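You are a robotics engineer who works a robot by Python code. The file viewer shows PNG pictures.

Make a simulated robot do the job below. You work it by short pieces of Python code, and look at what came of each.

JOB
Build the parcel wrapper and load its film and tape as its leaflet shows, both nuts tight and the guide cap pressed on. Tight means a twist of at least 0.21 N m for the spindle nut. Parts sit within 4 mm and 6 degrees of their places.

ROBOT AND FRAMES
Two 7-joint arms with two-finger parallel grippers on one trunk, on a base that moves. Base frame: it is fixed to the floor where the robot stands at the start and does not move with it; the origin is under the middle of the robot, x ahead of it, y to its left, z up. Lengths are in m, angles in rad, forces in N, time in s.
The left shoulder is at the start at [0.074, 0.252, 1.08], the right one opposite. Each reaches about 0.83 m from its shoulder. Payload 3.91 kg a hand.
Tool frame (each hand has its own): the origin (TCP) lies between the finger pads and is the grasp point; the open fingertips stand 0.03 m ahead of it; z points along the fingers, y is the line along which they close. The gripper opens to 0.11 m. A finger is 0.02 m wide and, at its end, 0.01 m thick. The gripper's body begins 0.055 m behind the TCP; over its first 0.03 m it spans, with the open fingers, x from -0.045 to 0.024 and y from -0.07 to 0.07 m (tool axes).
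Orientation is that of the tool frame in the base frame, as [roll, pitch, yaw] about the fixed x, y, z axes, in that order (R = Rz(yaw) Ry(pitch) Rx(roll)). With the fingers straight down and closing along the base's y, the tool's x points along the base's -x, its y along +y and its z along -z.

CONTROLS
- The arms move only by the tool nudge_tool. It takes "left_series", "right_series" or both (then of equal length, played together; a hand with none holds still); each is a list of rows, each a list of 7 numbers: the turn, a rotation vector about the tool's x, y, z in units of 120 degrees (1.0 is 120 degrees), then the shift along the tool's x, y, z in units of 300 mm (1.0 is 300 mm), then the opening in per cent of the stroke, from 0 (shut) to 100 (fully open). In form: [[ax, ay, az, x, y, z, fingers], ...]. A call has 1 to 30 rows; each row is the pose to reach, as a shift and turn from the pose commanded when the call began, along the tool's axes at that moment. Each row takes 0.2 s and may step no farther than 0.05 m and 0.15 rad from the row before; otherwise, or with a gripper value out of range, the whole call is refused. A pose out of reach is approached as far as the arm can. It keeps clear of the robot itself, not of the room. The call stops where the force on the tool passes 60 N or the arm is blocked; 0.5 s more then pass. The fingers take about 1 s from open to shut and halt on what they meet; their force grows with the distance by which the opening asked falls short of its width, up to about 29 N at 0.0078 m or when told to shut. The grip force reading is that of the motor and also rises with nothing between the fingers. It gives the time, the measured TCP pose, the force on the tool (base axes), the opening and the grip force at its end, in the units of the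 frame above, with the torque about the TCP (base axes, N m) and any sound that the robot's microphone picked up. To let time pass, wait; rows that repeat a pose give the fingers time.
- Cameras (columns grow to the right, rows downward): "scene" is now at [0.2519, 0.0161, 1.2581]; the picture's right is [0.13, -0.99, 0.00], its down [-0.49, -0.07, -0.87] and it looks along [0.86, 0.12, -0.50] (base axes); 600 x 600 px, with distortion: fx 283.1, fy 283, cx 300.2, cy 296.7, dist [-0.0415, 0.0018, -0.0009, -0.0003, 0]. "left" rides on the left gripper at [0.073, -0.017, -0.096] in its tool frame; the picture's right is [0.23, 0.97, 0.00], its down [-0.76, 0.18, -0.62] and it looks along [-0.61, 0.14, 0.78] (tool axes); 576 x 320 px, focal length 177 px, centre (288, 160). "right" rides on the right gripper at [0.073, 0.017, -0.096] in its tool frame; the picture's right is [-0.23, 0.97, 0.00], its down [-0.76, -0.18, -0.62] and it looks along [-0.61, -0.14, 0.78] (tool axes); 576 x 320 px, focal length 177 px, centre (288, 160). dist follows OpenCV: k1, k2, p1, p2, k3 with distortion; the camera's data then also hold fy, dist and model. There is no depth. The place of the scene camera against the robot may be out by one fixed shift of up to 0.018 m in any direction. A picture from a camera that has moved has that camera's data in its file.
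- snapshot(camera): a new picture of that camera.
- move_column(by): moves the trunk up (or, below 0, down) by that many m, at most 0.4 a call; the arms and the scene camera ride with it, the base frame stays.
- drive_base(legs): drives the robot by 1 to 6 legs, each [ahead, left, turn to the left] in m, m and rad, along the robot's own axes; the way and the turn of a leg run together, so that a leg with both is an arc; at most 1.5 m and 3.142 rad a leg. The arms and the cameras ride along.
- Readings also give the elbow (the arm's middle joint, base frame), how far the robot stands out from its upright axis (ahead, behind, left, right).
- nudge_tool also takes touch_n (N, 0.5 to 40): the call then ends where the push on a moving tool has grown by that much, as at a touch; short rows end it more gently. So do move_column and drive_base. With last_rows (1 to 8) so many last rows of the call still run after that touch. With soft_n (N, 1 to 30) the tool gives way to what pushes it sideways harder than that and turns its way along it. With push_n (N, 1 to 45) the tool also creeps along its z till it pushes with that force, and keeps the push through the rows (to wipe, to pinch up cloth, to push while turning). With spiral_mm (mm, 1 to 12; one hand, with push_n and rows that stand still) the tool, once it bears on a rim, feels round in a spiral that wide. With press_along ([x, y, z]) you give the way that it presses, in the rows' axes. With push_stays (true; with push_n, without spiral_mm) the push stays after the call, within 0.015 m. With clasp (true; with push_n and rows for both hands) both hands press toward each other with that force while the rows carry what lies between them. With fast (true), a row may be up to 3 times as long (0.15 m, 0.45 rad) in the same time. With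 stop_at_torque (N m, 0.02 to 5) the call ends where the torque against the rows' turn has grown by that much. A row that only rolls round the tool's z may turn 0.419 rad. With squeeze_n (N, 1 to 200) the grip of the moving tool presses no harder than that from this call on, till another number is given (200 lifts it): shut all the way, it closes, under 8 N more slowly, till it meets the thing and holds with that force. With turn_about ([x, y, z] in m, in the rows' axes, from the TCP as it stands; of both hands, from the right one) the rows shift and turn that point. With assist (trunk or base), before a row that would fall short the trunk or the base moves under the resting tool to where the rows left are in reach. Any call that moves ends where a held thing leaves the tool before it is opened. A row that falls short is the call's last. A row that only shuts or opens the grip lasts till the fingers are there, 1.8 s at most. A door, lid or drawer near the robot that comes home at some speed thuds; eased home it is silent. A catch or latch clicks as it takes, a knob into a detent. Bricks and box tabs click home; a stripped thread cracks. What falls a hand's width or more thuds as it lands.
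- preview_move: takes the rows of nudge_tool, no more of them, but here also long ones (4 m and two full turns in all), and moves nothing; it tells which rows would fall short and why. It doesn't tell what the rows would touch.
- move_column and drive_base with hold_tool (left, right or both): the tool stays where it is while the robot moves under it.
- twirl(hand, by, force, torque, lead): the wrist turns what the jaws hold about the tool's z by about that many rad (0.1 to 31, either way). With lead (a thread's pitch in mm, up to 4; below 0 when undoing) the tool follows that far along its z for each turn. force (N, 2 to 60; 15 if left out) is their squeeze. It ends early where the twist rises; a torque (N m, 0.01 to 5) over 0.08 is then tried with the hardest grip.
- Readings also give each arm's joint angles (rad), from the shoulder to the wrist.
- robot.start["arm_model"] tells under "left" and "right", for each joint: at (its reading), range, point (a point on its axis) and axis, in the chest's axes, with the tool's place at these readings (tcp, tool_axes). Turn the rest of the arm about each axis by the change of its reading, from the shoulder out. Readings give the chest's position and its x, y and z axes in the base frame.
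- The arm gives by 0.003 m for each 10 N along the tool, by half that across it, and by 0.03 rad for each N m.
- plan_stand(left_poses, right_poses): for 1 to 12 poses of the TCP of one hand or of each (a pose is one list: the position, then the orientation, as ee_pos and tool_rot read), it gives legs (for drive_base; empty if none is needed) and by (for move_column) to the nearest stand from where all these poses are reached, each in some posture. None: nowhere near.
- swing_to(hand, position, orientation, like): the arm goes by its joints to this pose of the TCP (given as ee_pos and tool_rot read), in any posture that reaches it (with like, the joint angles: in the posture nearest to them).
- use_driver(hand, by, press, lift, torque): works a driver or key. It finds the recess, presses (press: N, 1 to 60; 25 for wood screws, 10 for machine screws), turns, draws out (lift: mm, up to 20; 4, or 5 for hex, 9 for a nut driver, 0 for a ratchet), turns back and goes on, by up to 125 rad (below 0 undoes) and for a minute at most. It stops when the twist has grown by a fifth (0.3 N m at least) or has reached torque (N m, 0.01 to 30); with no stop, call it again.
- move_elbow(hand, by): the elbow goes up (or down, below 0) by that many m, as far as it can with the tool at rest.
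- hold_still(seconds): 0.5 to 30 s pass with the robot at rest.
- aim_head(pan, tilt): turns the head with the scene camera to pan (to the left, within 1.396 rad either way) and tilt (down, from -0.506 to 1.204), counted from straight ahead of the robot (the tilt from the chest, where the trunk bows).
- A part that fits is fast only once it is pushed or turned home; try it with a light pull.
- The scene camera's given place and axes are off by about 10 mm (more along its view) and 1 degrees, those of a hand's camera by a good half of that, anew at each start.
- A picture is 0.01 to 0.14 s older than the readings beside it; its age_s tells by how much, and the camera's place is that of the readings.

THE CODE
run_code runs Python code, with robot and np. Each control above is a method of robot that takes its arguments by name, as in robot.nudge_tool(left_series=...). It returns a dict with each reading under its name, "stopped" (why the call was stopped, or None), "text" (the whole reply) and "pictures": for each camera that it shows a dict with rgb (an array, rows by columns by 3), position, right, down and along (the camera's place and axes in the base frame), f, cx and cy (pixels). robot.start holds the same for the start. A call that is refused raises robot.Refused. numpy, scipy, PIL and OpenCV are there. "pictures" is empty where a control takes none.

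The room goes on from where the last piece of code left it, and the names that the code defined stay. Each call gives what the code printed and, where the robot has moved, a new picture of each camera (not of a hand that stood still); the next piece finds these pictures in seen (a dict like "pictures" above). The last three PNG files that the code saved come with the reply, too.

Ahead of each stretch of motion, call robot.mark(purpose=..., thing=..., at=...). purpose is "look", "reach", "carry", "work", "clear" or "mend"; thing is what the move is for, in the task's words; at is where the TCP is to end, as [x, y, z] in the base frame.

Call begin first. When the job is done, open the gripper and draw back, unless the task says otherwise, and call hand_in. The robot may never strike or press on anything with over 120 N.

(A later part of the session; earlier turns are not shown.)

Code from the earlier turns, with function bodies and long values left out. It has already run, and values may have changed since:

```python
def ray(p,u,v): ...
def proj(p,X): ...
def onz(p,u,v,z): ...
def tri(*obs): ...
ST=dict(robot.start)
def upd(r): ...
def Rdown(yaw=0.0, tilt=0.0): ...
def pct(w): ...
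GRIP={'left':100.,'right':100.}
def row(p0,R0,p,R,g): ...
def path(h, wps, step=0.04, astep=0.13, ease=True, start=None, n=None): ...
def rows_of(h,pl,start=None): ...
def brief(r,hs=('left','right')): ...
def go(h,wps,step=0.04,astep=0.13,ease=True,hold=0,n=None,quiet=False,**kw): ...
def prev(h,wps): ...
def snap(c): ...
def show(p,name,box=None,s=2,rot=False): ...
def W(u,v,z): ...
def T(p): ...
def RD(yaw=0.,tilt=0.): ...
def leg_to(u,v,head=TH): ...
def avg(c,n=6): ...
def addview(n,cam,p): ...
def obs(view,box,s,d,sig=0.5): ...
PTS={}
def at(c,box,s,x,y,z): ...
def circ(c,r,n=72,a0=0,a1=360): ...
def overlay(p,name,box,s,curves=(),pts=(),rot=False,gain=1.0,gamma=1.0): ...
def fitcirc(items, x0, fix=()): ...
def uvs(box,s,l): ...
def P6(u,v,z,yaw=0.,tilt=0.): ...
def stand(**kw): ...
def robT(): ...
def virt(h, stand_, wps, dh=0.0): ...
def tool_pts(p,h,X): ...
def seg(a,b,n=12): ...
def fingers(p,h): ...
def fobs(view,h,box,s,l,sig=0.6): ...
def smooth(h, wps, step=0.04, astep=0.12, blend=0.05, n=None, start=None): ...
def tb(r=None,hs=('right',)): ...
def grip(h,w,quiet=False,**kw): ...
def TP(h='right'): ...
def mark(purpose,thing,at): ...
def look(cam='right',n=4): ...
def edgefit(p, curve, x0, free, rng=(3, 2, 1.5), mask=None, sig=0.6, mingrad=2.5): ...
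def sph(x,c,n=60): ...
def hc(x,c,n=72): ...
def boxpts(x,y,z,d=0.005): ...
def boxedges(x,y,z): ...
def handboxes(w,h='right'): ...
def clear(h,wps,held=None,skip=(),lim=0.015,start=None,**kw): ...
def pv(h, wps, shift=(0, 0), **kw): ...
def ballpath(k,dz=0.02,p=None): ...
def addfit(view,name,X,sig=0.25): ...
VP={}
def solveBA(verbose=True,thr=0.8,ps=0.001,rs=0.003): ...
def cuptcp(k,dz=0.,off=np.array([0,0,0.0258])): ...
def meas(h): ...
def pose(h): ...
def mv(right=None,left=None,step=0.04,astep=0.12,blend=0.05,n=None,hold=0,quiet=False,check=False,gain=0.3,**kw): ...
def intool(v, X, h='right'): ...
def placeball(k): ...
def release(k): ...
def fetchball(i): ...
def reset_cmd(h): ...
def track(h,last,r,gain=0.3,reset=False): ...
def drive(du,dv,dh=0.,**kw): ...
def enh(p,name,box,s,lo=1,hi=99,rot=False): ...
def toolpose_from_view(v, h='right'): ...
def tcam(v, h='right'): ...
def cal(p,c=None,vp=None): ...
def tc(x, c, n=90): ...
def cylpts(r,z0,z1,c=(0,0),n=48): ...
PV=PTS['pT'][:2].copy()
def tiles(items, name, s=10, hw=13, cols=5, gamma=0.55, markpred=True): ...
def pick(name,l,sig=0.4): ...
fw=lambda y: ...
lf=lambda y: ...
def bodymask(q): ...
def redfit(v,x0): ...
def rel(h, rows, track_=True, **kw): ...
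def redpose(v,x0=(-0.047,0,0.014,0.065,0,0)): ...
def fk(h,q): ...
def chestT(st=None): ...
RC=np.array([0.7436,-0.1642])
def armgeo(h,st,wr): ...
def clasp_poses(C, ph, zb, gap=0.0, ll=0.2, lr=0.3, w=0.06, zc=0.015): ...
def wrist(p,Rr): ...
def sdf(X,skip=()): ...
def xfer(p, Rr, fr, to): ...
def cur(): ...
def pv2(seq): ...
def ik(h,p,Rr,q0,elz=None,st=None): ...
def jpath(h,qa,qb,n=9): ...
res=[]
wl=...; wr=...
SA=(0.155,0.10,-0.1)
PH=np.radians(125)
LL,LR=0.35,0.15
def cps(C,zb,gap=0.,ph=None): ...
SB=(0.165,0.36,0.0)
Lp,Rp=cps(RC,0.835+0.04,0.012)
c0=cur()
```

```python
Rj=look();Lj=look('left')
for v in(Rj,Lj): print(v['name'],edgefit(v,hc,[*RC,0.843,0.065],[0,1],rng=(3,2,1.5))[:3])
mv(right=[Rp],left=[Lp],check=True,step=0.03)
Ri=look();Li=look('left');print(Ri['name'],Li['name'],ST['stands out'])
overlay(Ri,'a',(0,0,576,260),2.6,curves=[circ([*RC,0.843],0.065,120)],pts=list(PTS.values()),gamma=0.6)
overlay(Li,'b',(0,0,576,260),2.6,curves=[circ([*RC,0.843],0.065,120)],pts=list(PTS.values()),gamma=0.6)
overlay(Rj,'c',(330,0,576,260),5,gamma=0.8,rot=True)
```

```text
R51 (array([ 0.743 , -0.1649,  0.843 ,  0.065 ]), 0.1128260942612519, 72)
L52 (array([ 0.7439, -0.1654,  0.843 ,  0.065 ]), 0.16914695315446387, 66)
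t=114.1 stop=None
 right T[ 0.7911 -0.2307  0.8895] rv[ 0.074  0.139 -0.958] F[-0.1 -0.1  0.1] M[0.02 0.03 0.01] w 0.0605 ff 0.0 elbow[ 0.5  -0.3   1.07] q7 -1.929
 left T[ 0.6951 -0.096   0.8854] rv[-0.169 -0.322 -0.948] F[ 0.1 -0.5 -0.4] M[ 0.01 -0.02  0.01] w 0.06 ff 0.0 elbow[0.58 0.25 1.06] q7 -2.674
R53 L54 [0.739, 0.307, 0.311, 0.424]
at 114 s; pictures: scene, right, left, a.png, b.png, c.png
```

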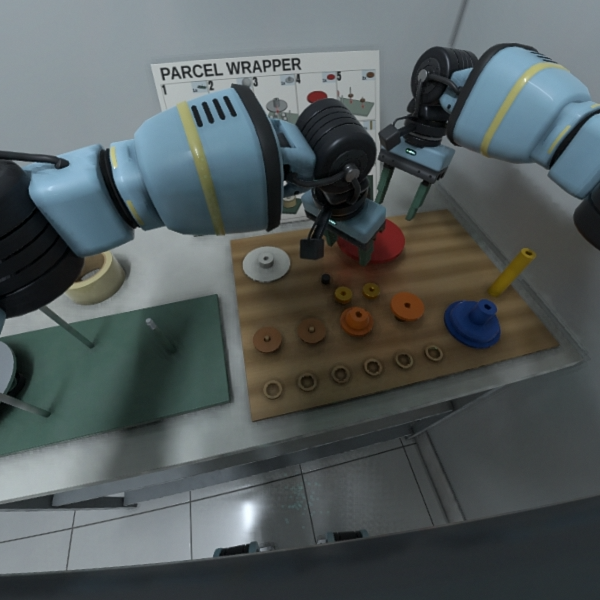

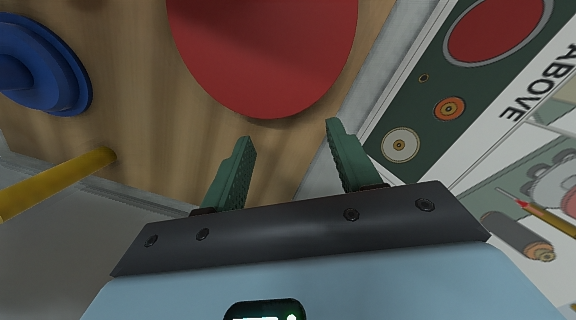

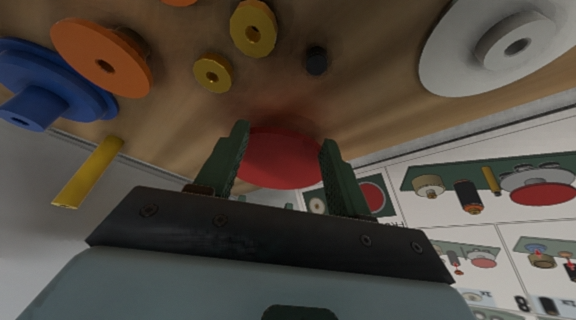

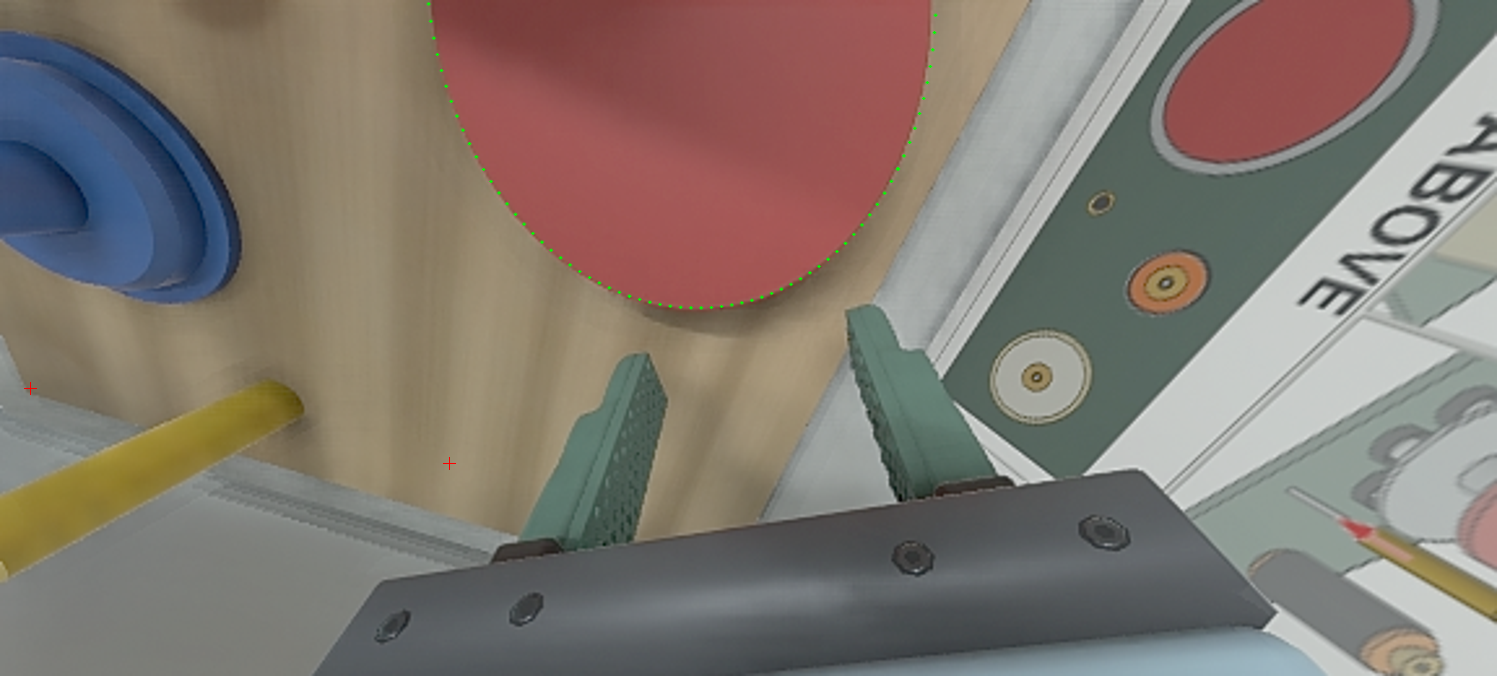

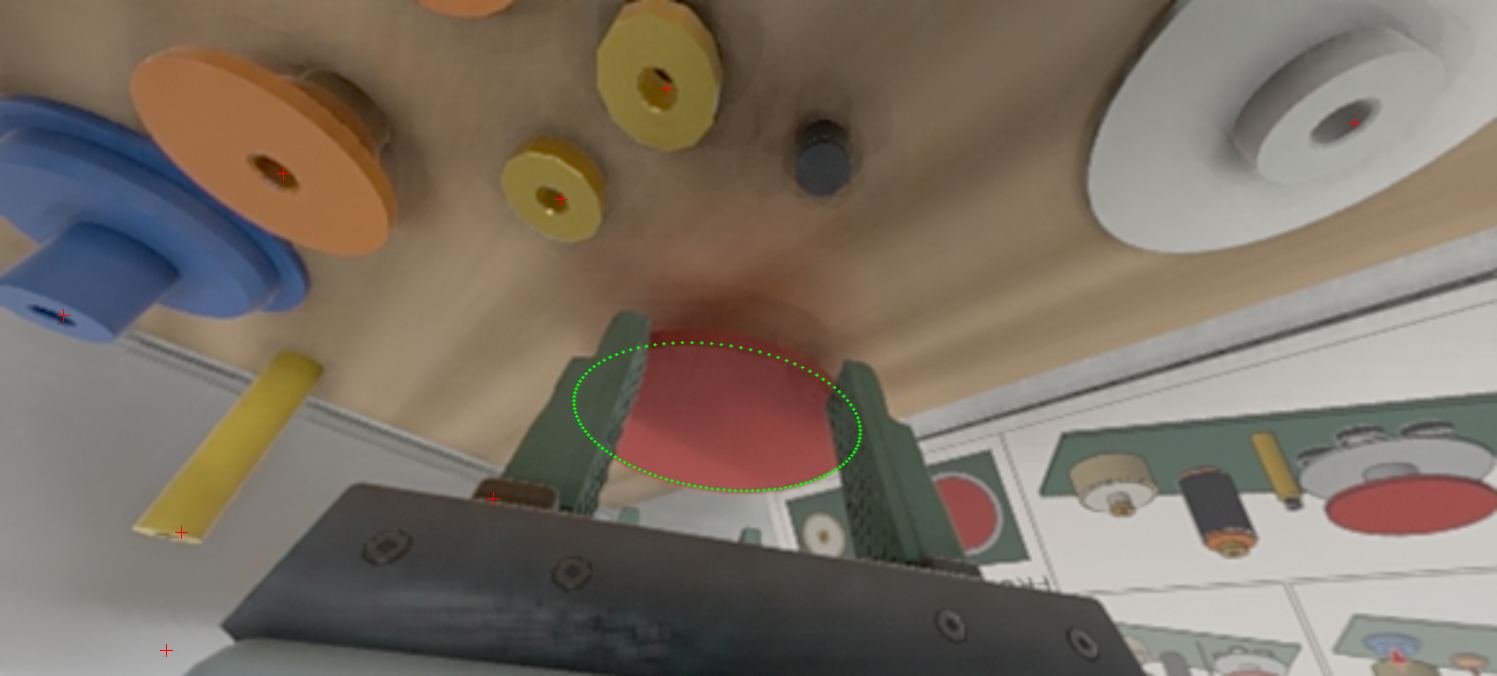

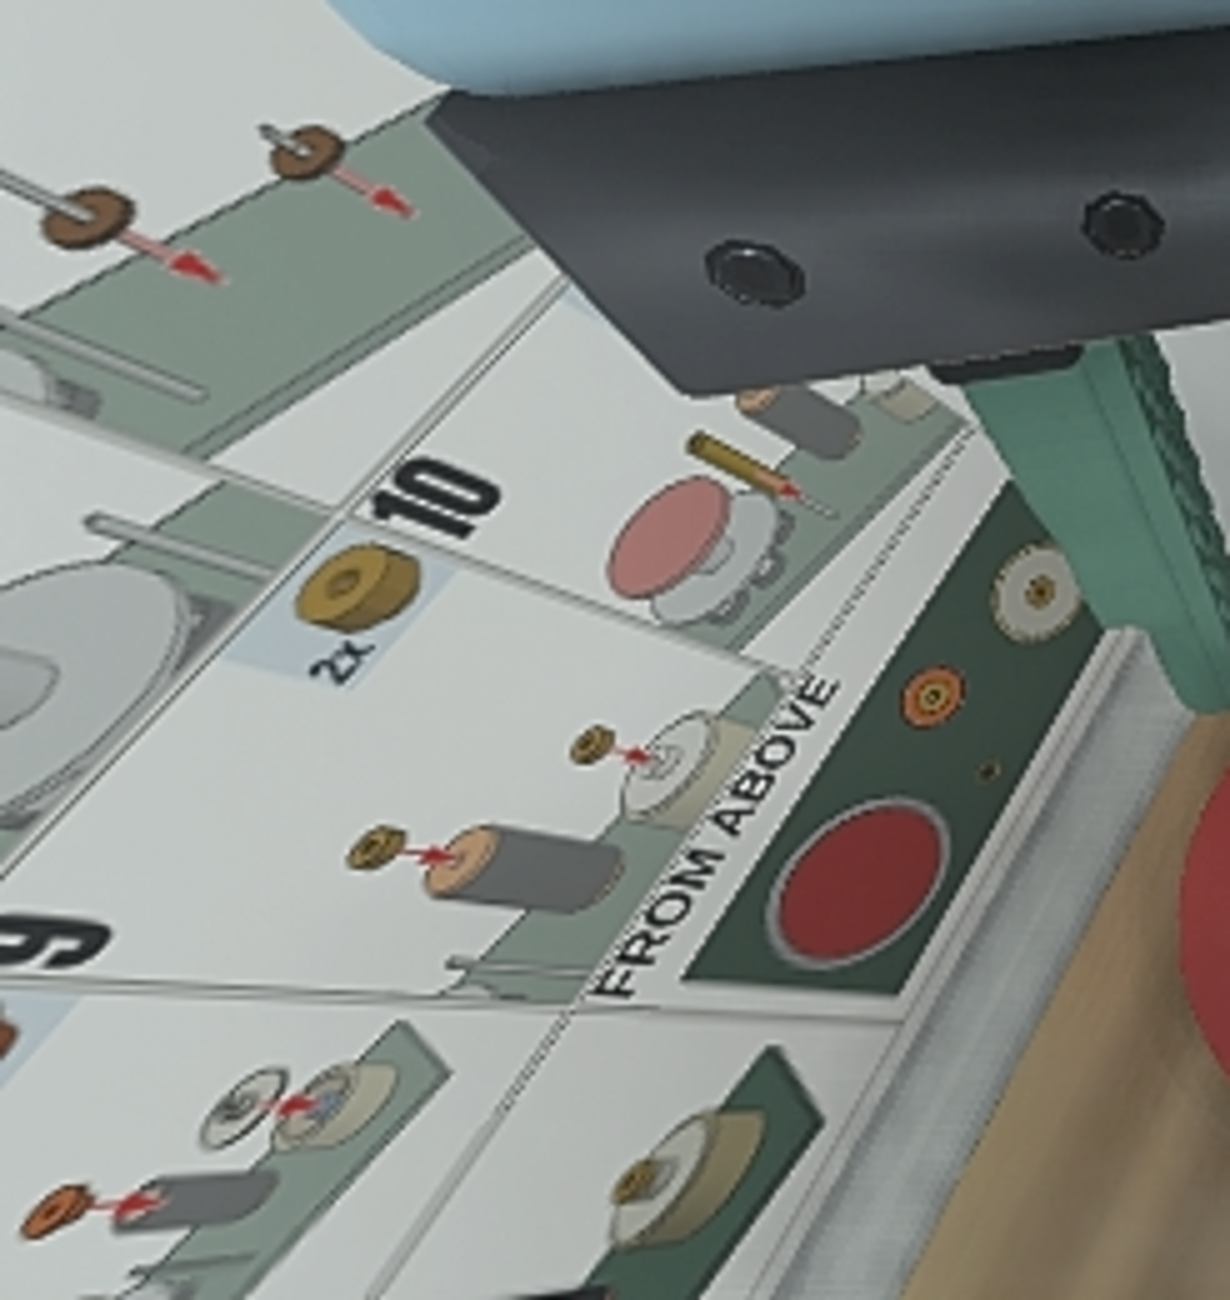

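```python
obs('L54',(0,0),2.6,dict(n1=(657,89),n2=(551,200),cB=(273,172),wh=(1346,121),bl=(53,316),yT=(168,537)),0.5)
tiles([('L52',k) for k in('n1','n2','cB','wh','bl','yT')]+[('R51',k) for k in('n2','cB','bl','yT')],'a',hw=12)
overlay(Li,'b',(200,100,390,220),7,curves=fingers(Li,'left'),gamma=0.5)
```

```text
at 114 s; pictures: a.png, b.png
```

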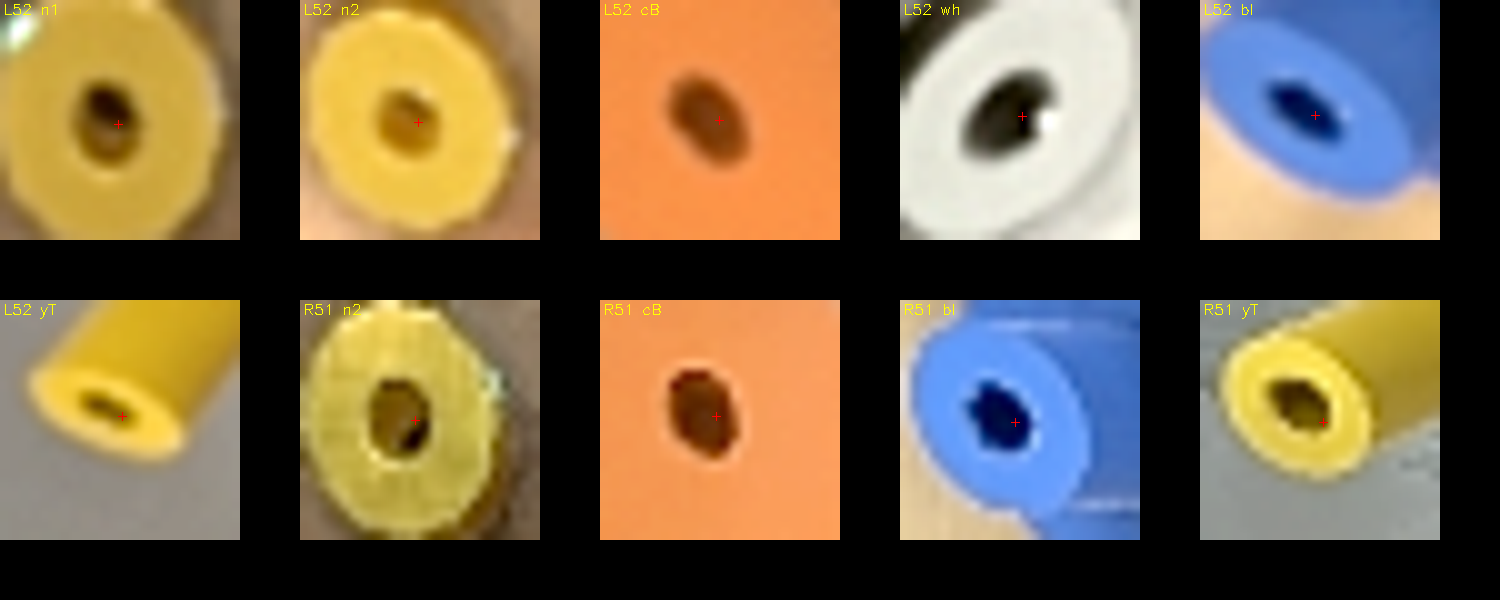

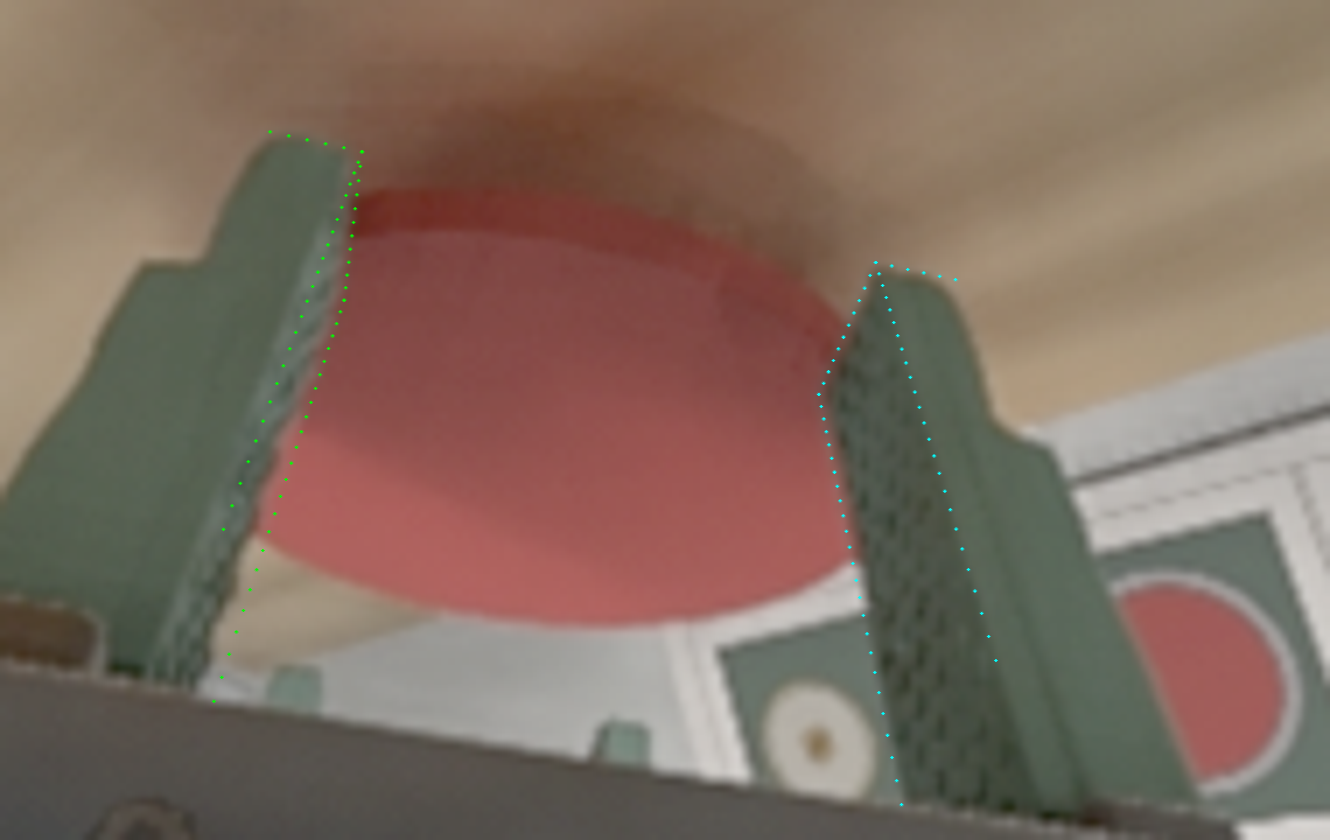

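```python
pick('a',[(107,125),(408,123),(709,119),(1008,116),(1305,111),(108,410),(399,420),(703,413),(1000,417),(1300,405)],0.35)
solveBA(verbose=('cA','cB','n1','n2','wh','bl','yT'))
for n in('L52','L54','R51'): print(n,(VP[n]*1000).round(1))
xr=edgefit(Ri,hc,[*RC,0.843,0.065],[0,1],rng=(3,2,1.5));print(xr[:3])
ptr,_=toolpose_from_view(Ri);ptl,_=toolpose_from_view(Li,'left');print(ptr,TP(),ptl,TP('left'))
xl=edgefit(Lj,hc,[*RC,0.843,0.065],[0,1],rng=(3,2,1.5));print(xl[:3])
Lp,Rp=cps(xl[0][:2],0.835,0.004)[0],cps(xr[0][:2],0.835,0.004)[1]
Lp=(Lp[0]+TP('left')-ptl,Lp[1]);Rp=(Rp[0]+TP()-ptr,Rp[1])
wl=[(Lp[0]+[0,0,0.012]+0.006*np.array([np.cos(PH),np.sin(PH),0]),Lp[1]),Lp];wr=[(Rp[0]+[0,0,0.012]-0.006*np.array([np.cos(PH),np.sin(PH),0]),Rp[1]),Rp]
mv(right=wr,left=wl,step=0.015,check=True)
Rk=look();Lk=look('left')
overlay(Rk,'a',(130,0,450,220),4,curves=[circ([*RC,0.843],0.065,120)],gamma=0.6)
overlay(Lk,'b',(130,0,450,220),4,curves=[circ([*RC,0.843],0.065,120)],gamma=0.5)
```

```text
scene [ 0.0064 -0.0005 -0.0005  0.0104  0.0191  0.0185 -0.0042 -0.0059 -0.0075] [0.0063 0.0046 0.005  0.0035 0.0026 0.0024 0.0046 0.0063 0.005 ]
left [ 0.0018 -0.0042 -0.0001 -0.0007 -0.0001 -0.0094 -0.0023] [0.0004 0.0005 0.0008 0.0027 0.0019 0.0017 0.0029]
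right [ 0.0001 -0.0003  0.0022  0.0103 -0.0046  0.001  -0.003 ] [0.0003 0.0004 0.0007 0.0023 0.0016 0.0013 0.0029]
bl [ 0.5424 -0.2762  0.8568] [0.0007 0.0009 0.0009]
cA [ 0.582  -0.0849  0.8393] [0.0006 0.0005 0.0008]
cB [ 0.582  -0.1668  0.839 ] [0.0006 0.0006 0.0008]
n1 [ 0.6393 -0.0808  0.8201] [0.0006 0.0005 0.0009]
n2 [ 0.6368 -0.1307  0.82  ] [0.0006 0.0006 0.0009]
wh [0.7469 0.0376 0.8227] [0.0008 0.0005 0.0008]
yT [ 0.5939 -0.3561  0.9053] [0.0007 0.0012 0.001 ]
rms px 0.22930403985002457 cost 84.97003962941714
finger res [-0.2 -0.1  0.4  1.5 -0.3 -0.3 -0.1  0.9 -0.1  0.3  0.1 -1.7 -0.3 -0.4 -0.8  1.5  0.8 -1.   1.1  0.7 -0.5 -0.5]
  big ('L1', 'n2') [-0.8548  0.2214]
  big ('S1', 'tFL') [-0.3475  0.8017]
L52 [ 0.2  0.4  0.4  0.3 -0.2  1. ]
L54 [ 0.8  0.7 -0.4  1.9  0.5 -0.1]
R51 [ 0.4  0.1  0.   0.2 -1.8  0.1]
(array([ 0.7435, -0.1647,  0.843 ,  0.065 ]), 0.2042957035098568, 41)
[ 0.7915 -0.231   0.8889] [ 0.7911 -0.2307  0.8895] [ 0.6945 -0.095   0.8853] [ 0.6951 -0.096   0.8854]
(array([ 0.7442, -0.1647,  0.843 ,  0.065 ]), 0.12317850863931122, 65)
t=115.4 stop=None
 right T[ 0.7856 -0.2255  0.8501] rv[ 0.072  0.138 -0.958] F[-0.3  0.2  0.8] M[0.02 0.04 0.  ] w 0.0605 ff 0.0 elbow[ 0.5  -0.3   1.06] q7 -1.909
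 left T[ 0.7003 -0.1031  0.8472] rv[-0.169 -0.322 -0.949] F[-0.2  0.4  0.2] M[ 0.02  0.03 -0.04] w 0.06 ff 0.0 elbow[0.57 0.24 1.04] q7 -2.704
at 115 s; pictures: scene, right, left, a.png, b.png
```

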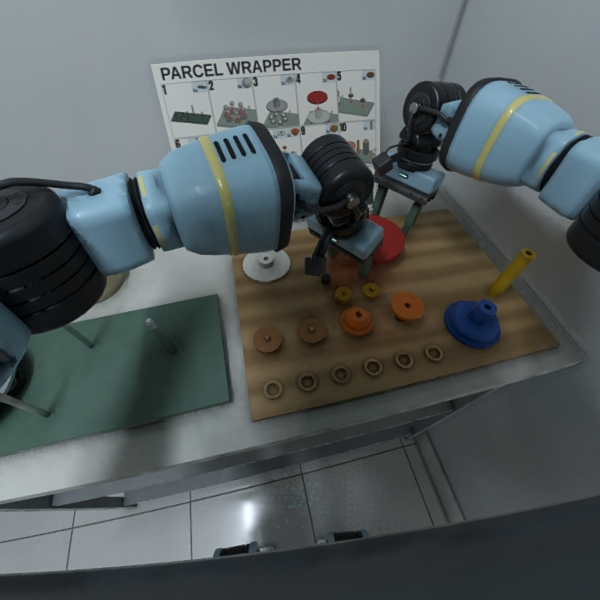

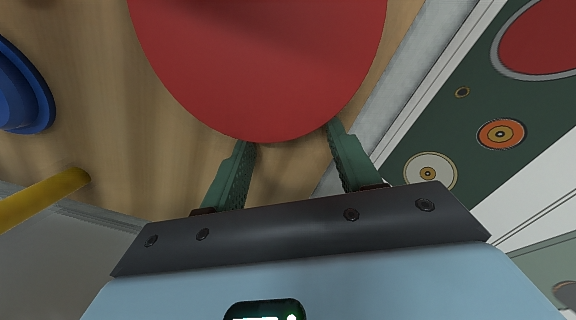

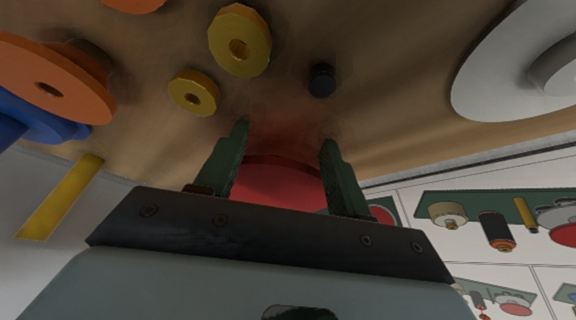

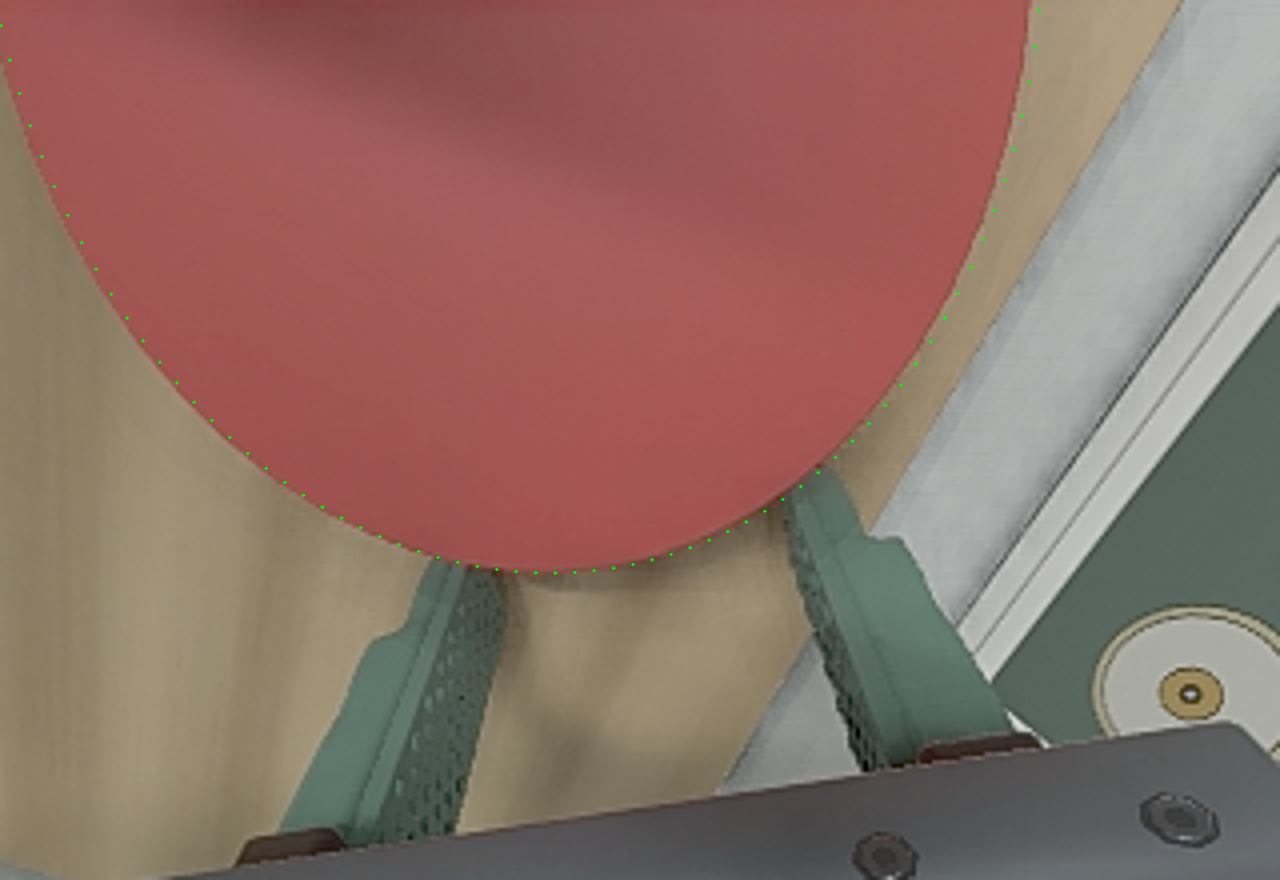

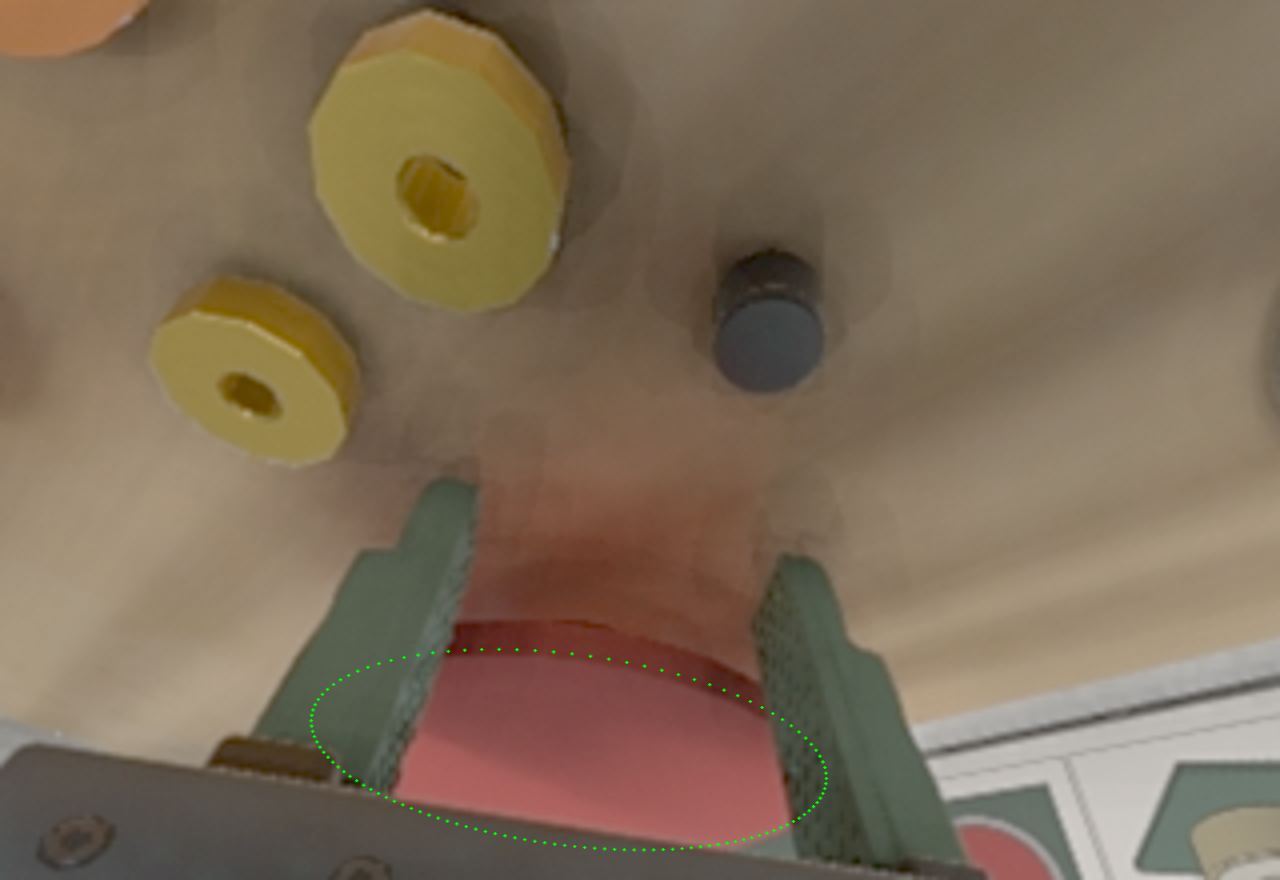

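```python
def clasp_move(ds,F=8,**kw):
    # ds: list of table-frame shifts of the platter, from where it is now
    pr,Rr=pose('right');pl,Rl=pose('left');mid=Rr.inv().apply(0.5*(pr+pl)-pr)
    ser={h+'_series':[[0,0,0]+list(Rx.inv().apply(W(*d))/0.3)+[GRIP[h]] for d in ds] for h,Rx in(('right',Rr),('left',Rl))}
    r=upd(robot.nudge_tool(**ser,push_n=F,clasp=True,turn_about=[float(x) for x in mid],**kw));reset_cmd('left');reset_cmd('right');tb(r,('right','left'));print('span',np.linalg.norm(TP()-TP('left')),'dz',TP()[2]-TP('left')[2]);return r
def platefit(v,h,x0):
    # platter top circle in the table frame, with tilt
    m=(lambda q: bodymask(q)&(q[:,1]<118)) if h=='right' else None
    return edgefit(v,hc,x0,[0,1,2],mask=m,rng=(4,2,1.5))
mark('work','clasp red platter between both hands',TP())
r=clasp_move([(0,0,0)]*6)
print(r['text'])
v=look();print(platefit(v,'right',[*RC,0.843,0.065])[:3])
```

```text
t=116.7 stop=None
 right T[ 0.7814 -0.223   0.8514] rv[ 0.069  0.132 -0.958] F[ 3.6 -4.9 -0.5] M[-0.05  0.    0.09] w 0.0605 ff 0.1 elbow[ 0.5  -0.31  1.05] q7 -1.871
 left T[ 0.703  -0.1086  0.8472] rv[-0.166 -0.313 -0.952] F[-5.8  8.7  0.3] M[ 0.03  0.06 -0.12] w 0.0602 ff 0.3 elbow[0.57 0.24 1.04] q7 -2.73
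 * left_mean force: [-3.97, 3.54, 0.56]
 * right_mean force: [2.21, -1.82, -0.13]
span 0.1387664945150665 dz 0.0042000000000000925
time_s: 116.7
left_ee_pos: [0.7063, 0.0848, 0.8472]
left_tool_rot: [-3.139, 0.341, 2.453]
left_ft_force: [-7.9, 6.8, 0.3]
left_mean force: [-3.97, 3.54, 0.56]
left_moment: [0.01, 0.07, -0.12]
left_width: 0.0602
left_finger_force: 0.3
left_joint angles: [2.002, -0.127, -1.59, 1.107, -1.799, 1.201, -2.73]
left_elbow: [0.4823, 0.3814, 1.0448]
right_ee_pos: [0.8126, -0.0043, 0.8514]
right_tool_rot: [3.141, -0.143, 2.455]
right_ft_force: [4.8, -3.7, -0.5]
right_mean force: [2.21, -1.82, -0.13]
right_moment: [-0.05, -0.01, 0.09]
right_width: 0.0605
right_finger_force: 0.1
right_joint angles: [2.025, 0.456, -1.531, 0.876, -1.494, 1.562, -1.871]
right_elbow: [0.5604, -0.1653, 1.0537]
left joints allow a turn about the tool's z of: [0.175, -5.934]
right joints allow a turn about the tool's z of: [4.887, -1.047]
trunk travel left (down, up): [-0.345, 0.169]
robot x, y, heading: [0.1251, 0.1408, 0.165]
stands out: [0.729, 0.307, 0.314, 0.436]
chest position: [0.1766, 0.1465, 1.0921]
chest axes: [[0.8452, 0.1415, -0.5154], [-0.1653, 0.9862, -0.0003], [0.5082, 0.0854, 0.857]]
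head pan, tilt: [-0.08, 0.949]
stops so far: 2
(array([ 0.7444, -0.1657,  0.8421,  0.065 ]), 0.10967486379820202, 22)
at 117 s; pictures: scene, right, left
```

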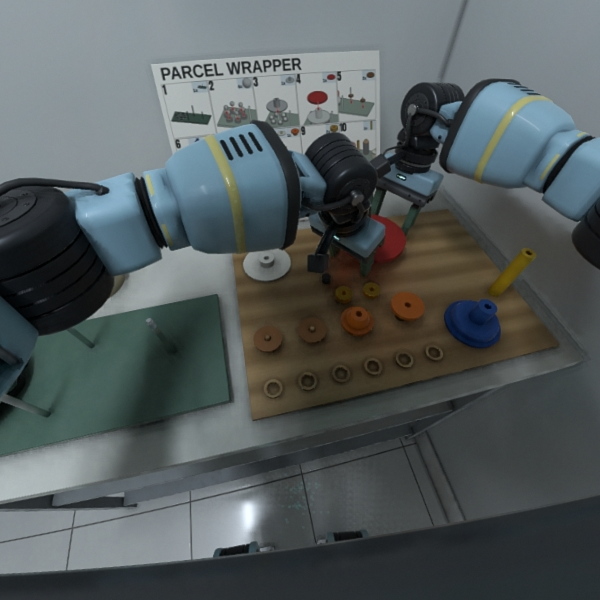

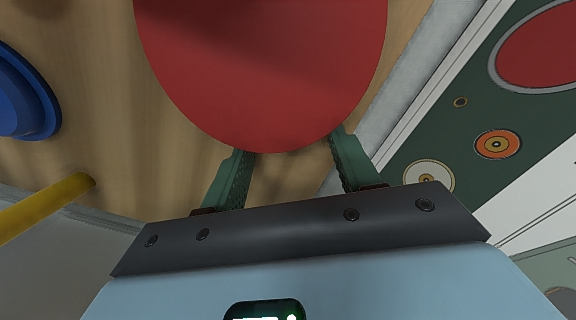

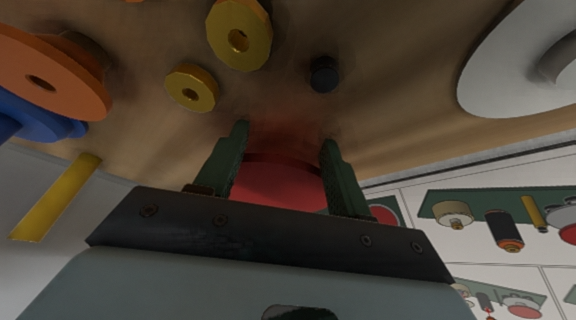

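```python
n3=np.array([np.cos(PH),np.sin(PH),0])
def plate_in_tool(v):
    tv=tcam(v);Rr=RD(0,-LR);
    x0=PIT.copy();x,res,n_,_=edgefit(tv,tc,x0,[0,1,2],mask=lambda q:bodymask(q)&(q[:,1]<120),rng=(4,2,1.5));return x,res,n_
pt,Rt=toolpose_from_view(v);PIT=np.array([*Rt.inv().apply(np.array([0.7444,-0.1657,0.8421])-pt),0.065,0,0]);zt=Rt.inv().apply([0,0,-1]);PIT[5]=np.arctan2(zt[0],zt[2]);PIT[4]=-np.arcsin(zt[1]);print(PIT,plate_in_tool(v))
mark('carry','red platter onto the turntable hub',cps(PV,0.886)[1][0])
r=clasp_move([0.0007*n3+[0,0,z] for z in(0.001,0.003,0.007,0.012,0.017,0.02)])
v=look();print(plate_in_tool(v));vl=look('left')
overlay(vl,'a',(180,80,400,220),6,gamma=0.5)
```

```text
[ 0.0648 -0.      0.0177  0.065   0.0027 -0.1422] (array([ 0.0647, -0.0001,  0.0177,  0.065 ,  0.0027, -0.1422]), 0.07661686911086955, 27)
t=118.4 stop=None
 right T[ 0.7812 -0.2221  0.8703] rv[ 0.071  0.127 -0.961] F[ 4.3 -5.9 -1. ] M[-0.07 -0.05  0.11] w 0.0606 ff 0.5 elbow[ 0.5  -0.31  1.06] q7 -1.857
 left T[ 0.7022 -0.1084  0.8676] rv[-0.167 -0.315 -0.952] F[-4.   5.9 -0.6] M[ 0.02  0.07 -0.07] w 0.0603 ff 0.7 elbow[0.57 0.24 1.06] q7 -2.726
span 0.13846089700706113 dz 0.0026999999999999247
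(array([ 0.0648,  0.    ,  0.0176,  0.065 ,  0.0027, -0.1422]), 0.0996848724356521, 26)
at 118 s; pictures: scene, right, left, a.png
```

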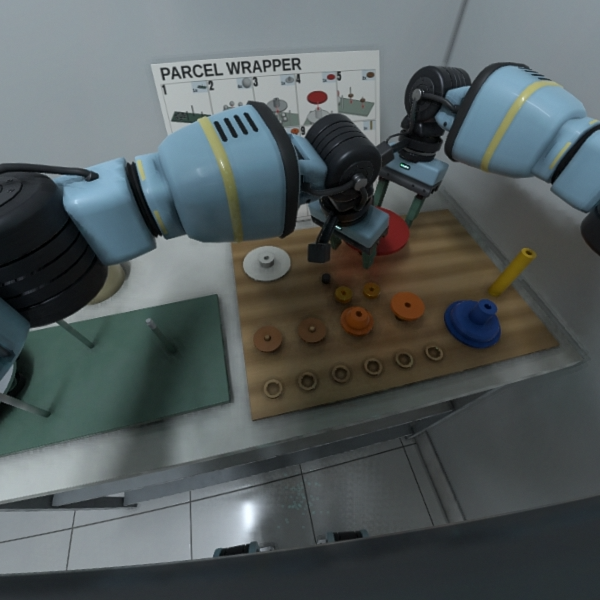

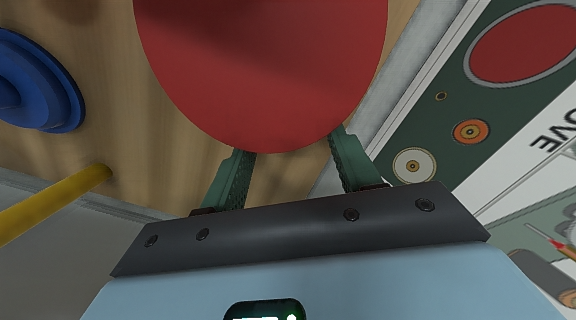

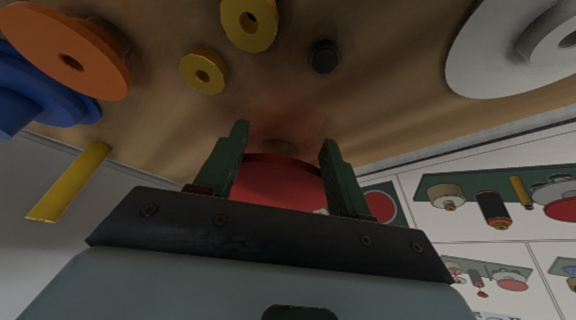

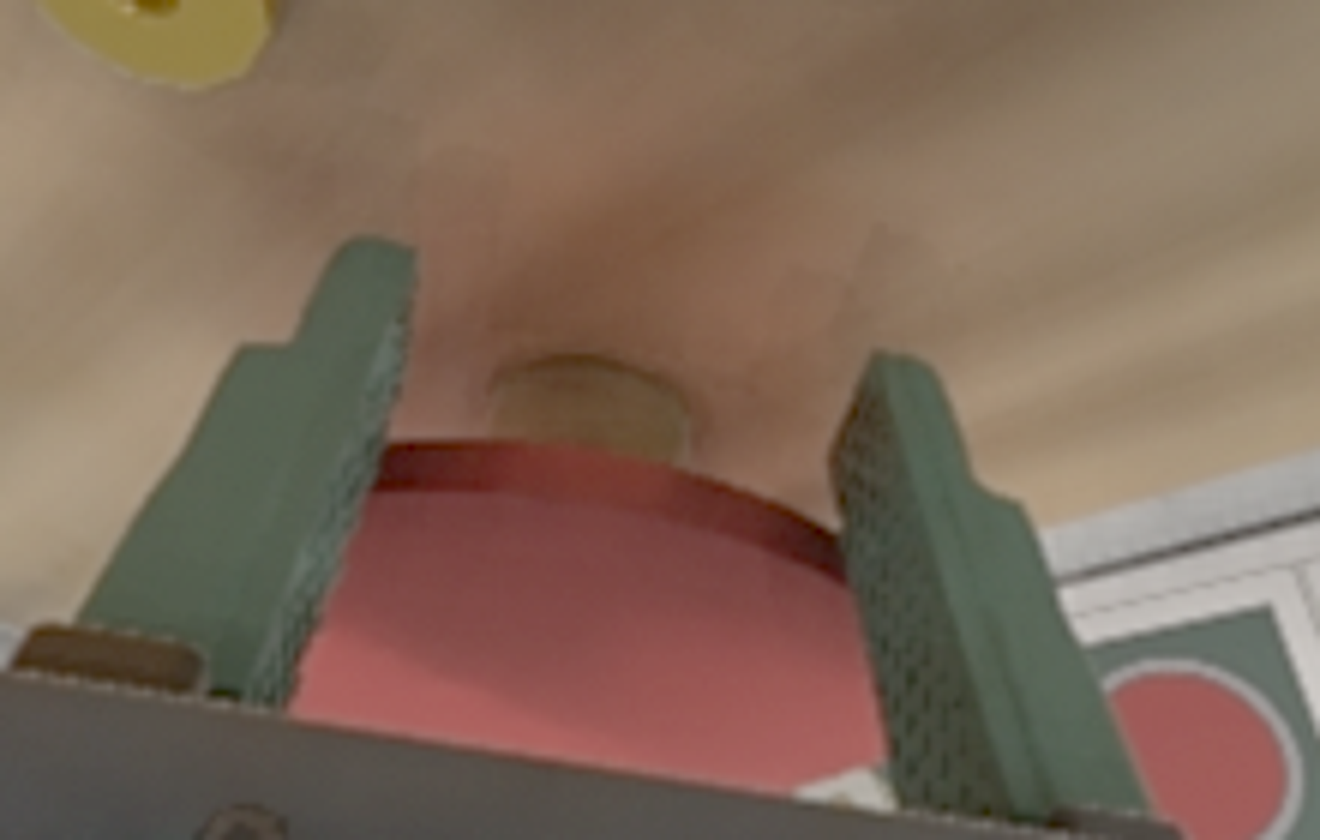

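```python
c0=cur();CM=xfer([*PV,0],RD(),SB,c0)[0][:2];print(CM)
C0=np.array([0.7440,-0.1652,0.8545])
def curve3(P,step=0.028,blend=0.05):
    P=np.array(P,float);pl=smooth('right',[(p,) for p in P[1:]],step=step,blend=blend,start=(W(*P[0]),pose('right')[1]));return [T(x[0])-P[0] for x in pl]
ds=curve3([C0,C0+[0,0,0.06],[0.705,-0.04,0.975],[CM[0],CM[1],0.995]]);print(len(ds))
pr,pl_=TP(),TP('left')
for d in ds[::3]: print(d,armgeo('right',c0,wrist(pr+d,pose('right')[1]))[1])
ser={h+'_series':[[0,0,0]+list(pose(h)[1].inv().apply(W(*d))/0.3)+[GRIP[h]] for d in ds] for h in('right','left')}
t=robot.preview_move(**ser)['text'];print(t);assert 'every row' in t
r=clasp_move(ds)
v=look();print(plate_in_tool(v));vl=look('left')
```

```text
[0.5844 0.1845]
18
[-0.      0.      0.0159] [ 0.4965 -0.3195  1.078 ]
[-0.0119  0.0381  0.0784] [ 0.4968 -0.3163  1.1107]
[-0.0343  0.1073  0.1104] [ 0.5029 -0.3003  1.1276]
[-0.0672  0.1776  0.1252] [ 0.5106 -0.2798  1.1356]
[-0.1046  0.2474  0.1314] [ 0.5207 -0.2492  1.1391]
[-0.1421  0.3171  0.1376] [ 0.5298 -0.2047  1.1425]
every row is in reach
t=122.5 stop=None
 right T[0.6076 0.149  1.0126] rv[ 0.072  0.136 -0.96 ] F[-0.5 -0.3  0.7] M[-0.02  0.01  0.  ] w 0.0605 ff 0.0 elbow[ 0.53 -0.16  1.14] q7 -0.813
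 left T[0.5565 0.221  1.0079] rv[-0.17  -0.323 -0.948] F[-0.9  1.2  0.5] M[ 0.04 -0.02  0.  ] w 0.0602 ff 0.1 elbow[0.5  0.57 1.11] q7 -2.534
span 0.0884274278716734 dz 0.0046999999999999265
(array([ 0.0654, -0.0008,  0.0203,  0.065 ,  0.0027, -0.1422]), 0.2308378297645055, 9)
at 123 s; pictures: scene, right, left
```

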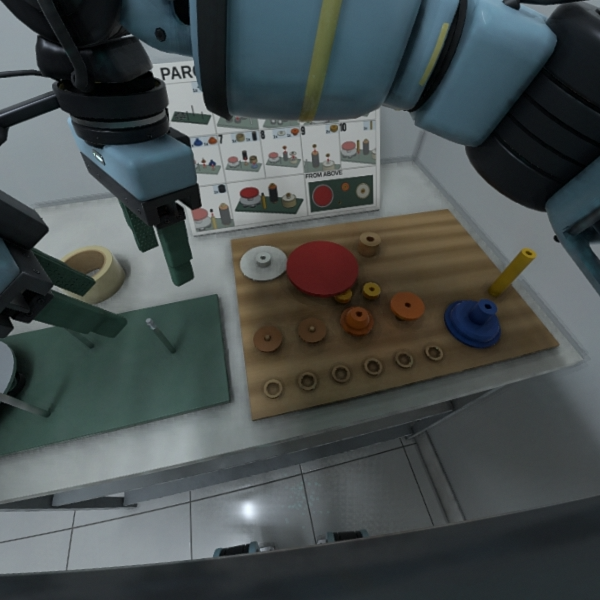

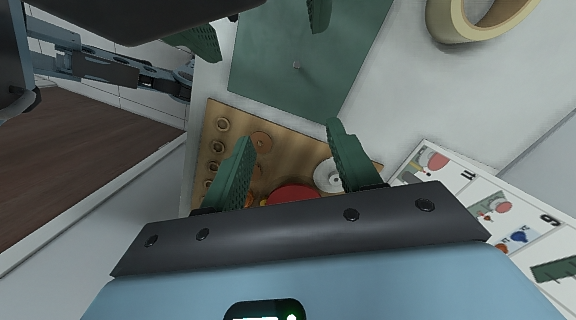

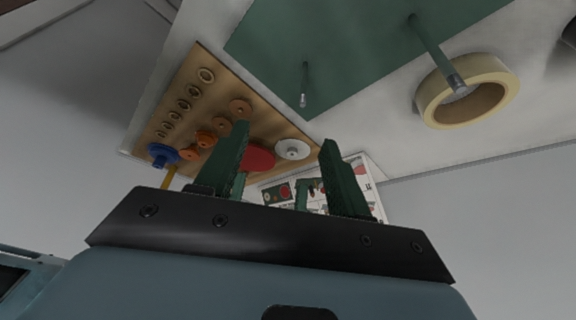

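```python
print(r['text'])
Si=look('scene',12);Ll=look('left',10);Rl_=look('right',10)
overlay(Si,'a',(230,225,410,345),8,gamma=0.6)
overlay(Ll,'b',(170,90,330,200),9,gamma=0.6)
overlay(Rl_,'c',(230,140,370,215),10,gamma=0.6)
```

```text
time_s: 122.5
left_ee_pos: [0.4764, 0.3627, 1.0079]
left_tool_rot: [-3.14, 0.351, 2.456]
left_ft_force: [-1.2, 0.9, 0.5]
left_moment: [0.04, -0.01, 0.0]
left_width: 0.0602
left_finger_force: 0.1
left_joint angles: [2.196, 0.951, -1.255, 2.382, -1.454, 1.508, -2.534]
left_elbow: [0.3236, 0.6851, 1.1089]
right_ee_pos: [0.545, 0.3071, 1.0126]
right_tool_rot: [3.141, -0.148, 2.453]
right_ft_force: [-0.4, -0.4, 0.7]
right_moment: [-0.02, 0.0, 0.0]
right_width: 0.0605
right_finger_force: 0.0
right_joint angles: [2.265, -0.01, -1.393, 1.422, -1.335, 1.665, -0.813]
right_elbow: [0.5514, -0.0109, 1.1386]
left joints allow a turn about the tool's z of: [0.349, -5.585]
right joints allow a turn about the tool's z of: [4.014, -2.094]
trunk travel left (down, up): [-0.345, 0.169]
robot x, y, heading: [0.1251, 0.1407, 0.165]
stands out: [0.515, 0.307, 0.577, 0.309]
chest position: [0.1769, 0.1462, 1.0921]
chest axes: [[0.8451, 0.1415, -0.5156], [-0.1652, 0.9863, 0.0], [0.5085, 0.0852, 0.8568]]
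head pan, tilt: [-0.08, 0.949]
stops so far: 2
at 123 s; pictures: a.png, b.png, c.png
```

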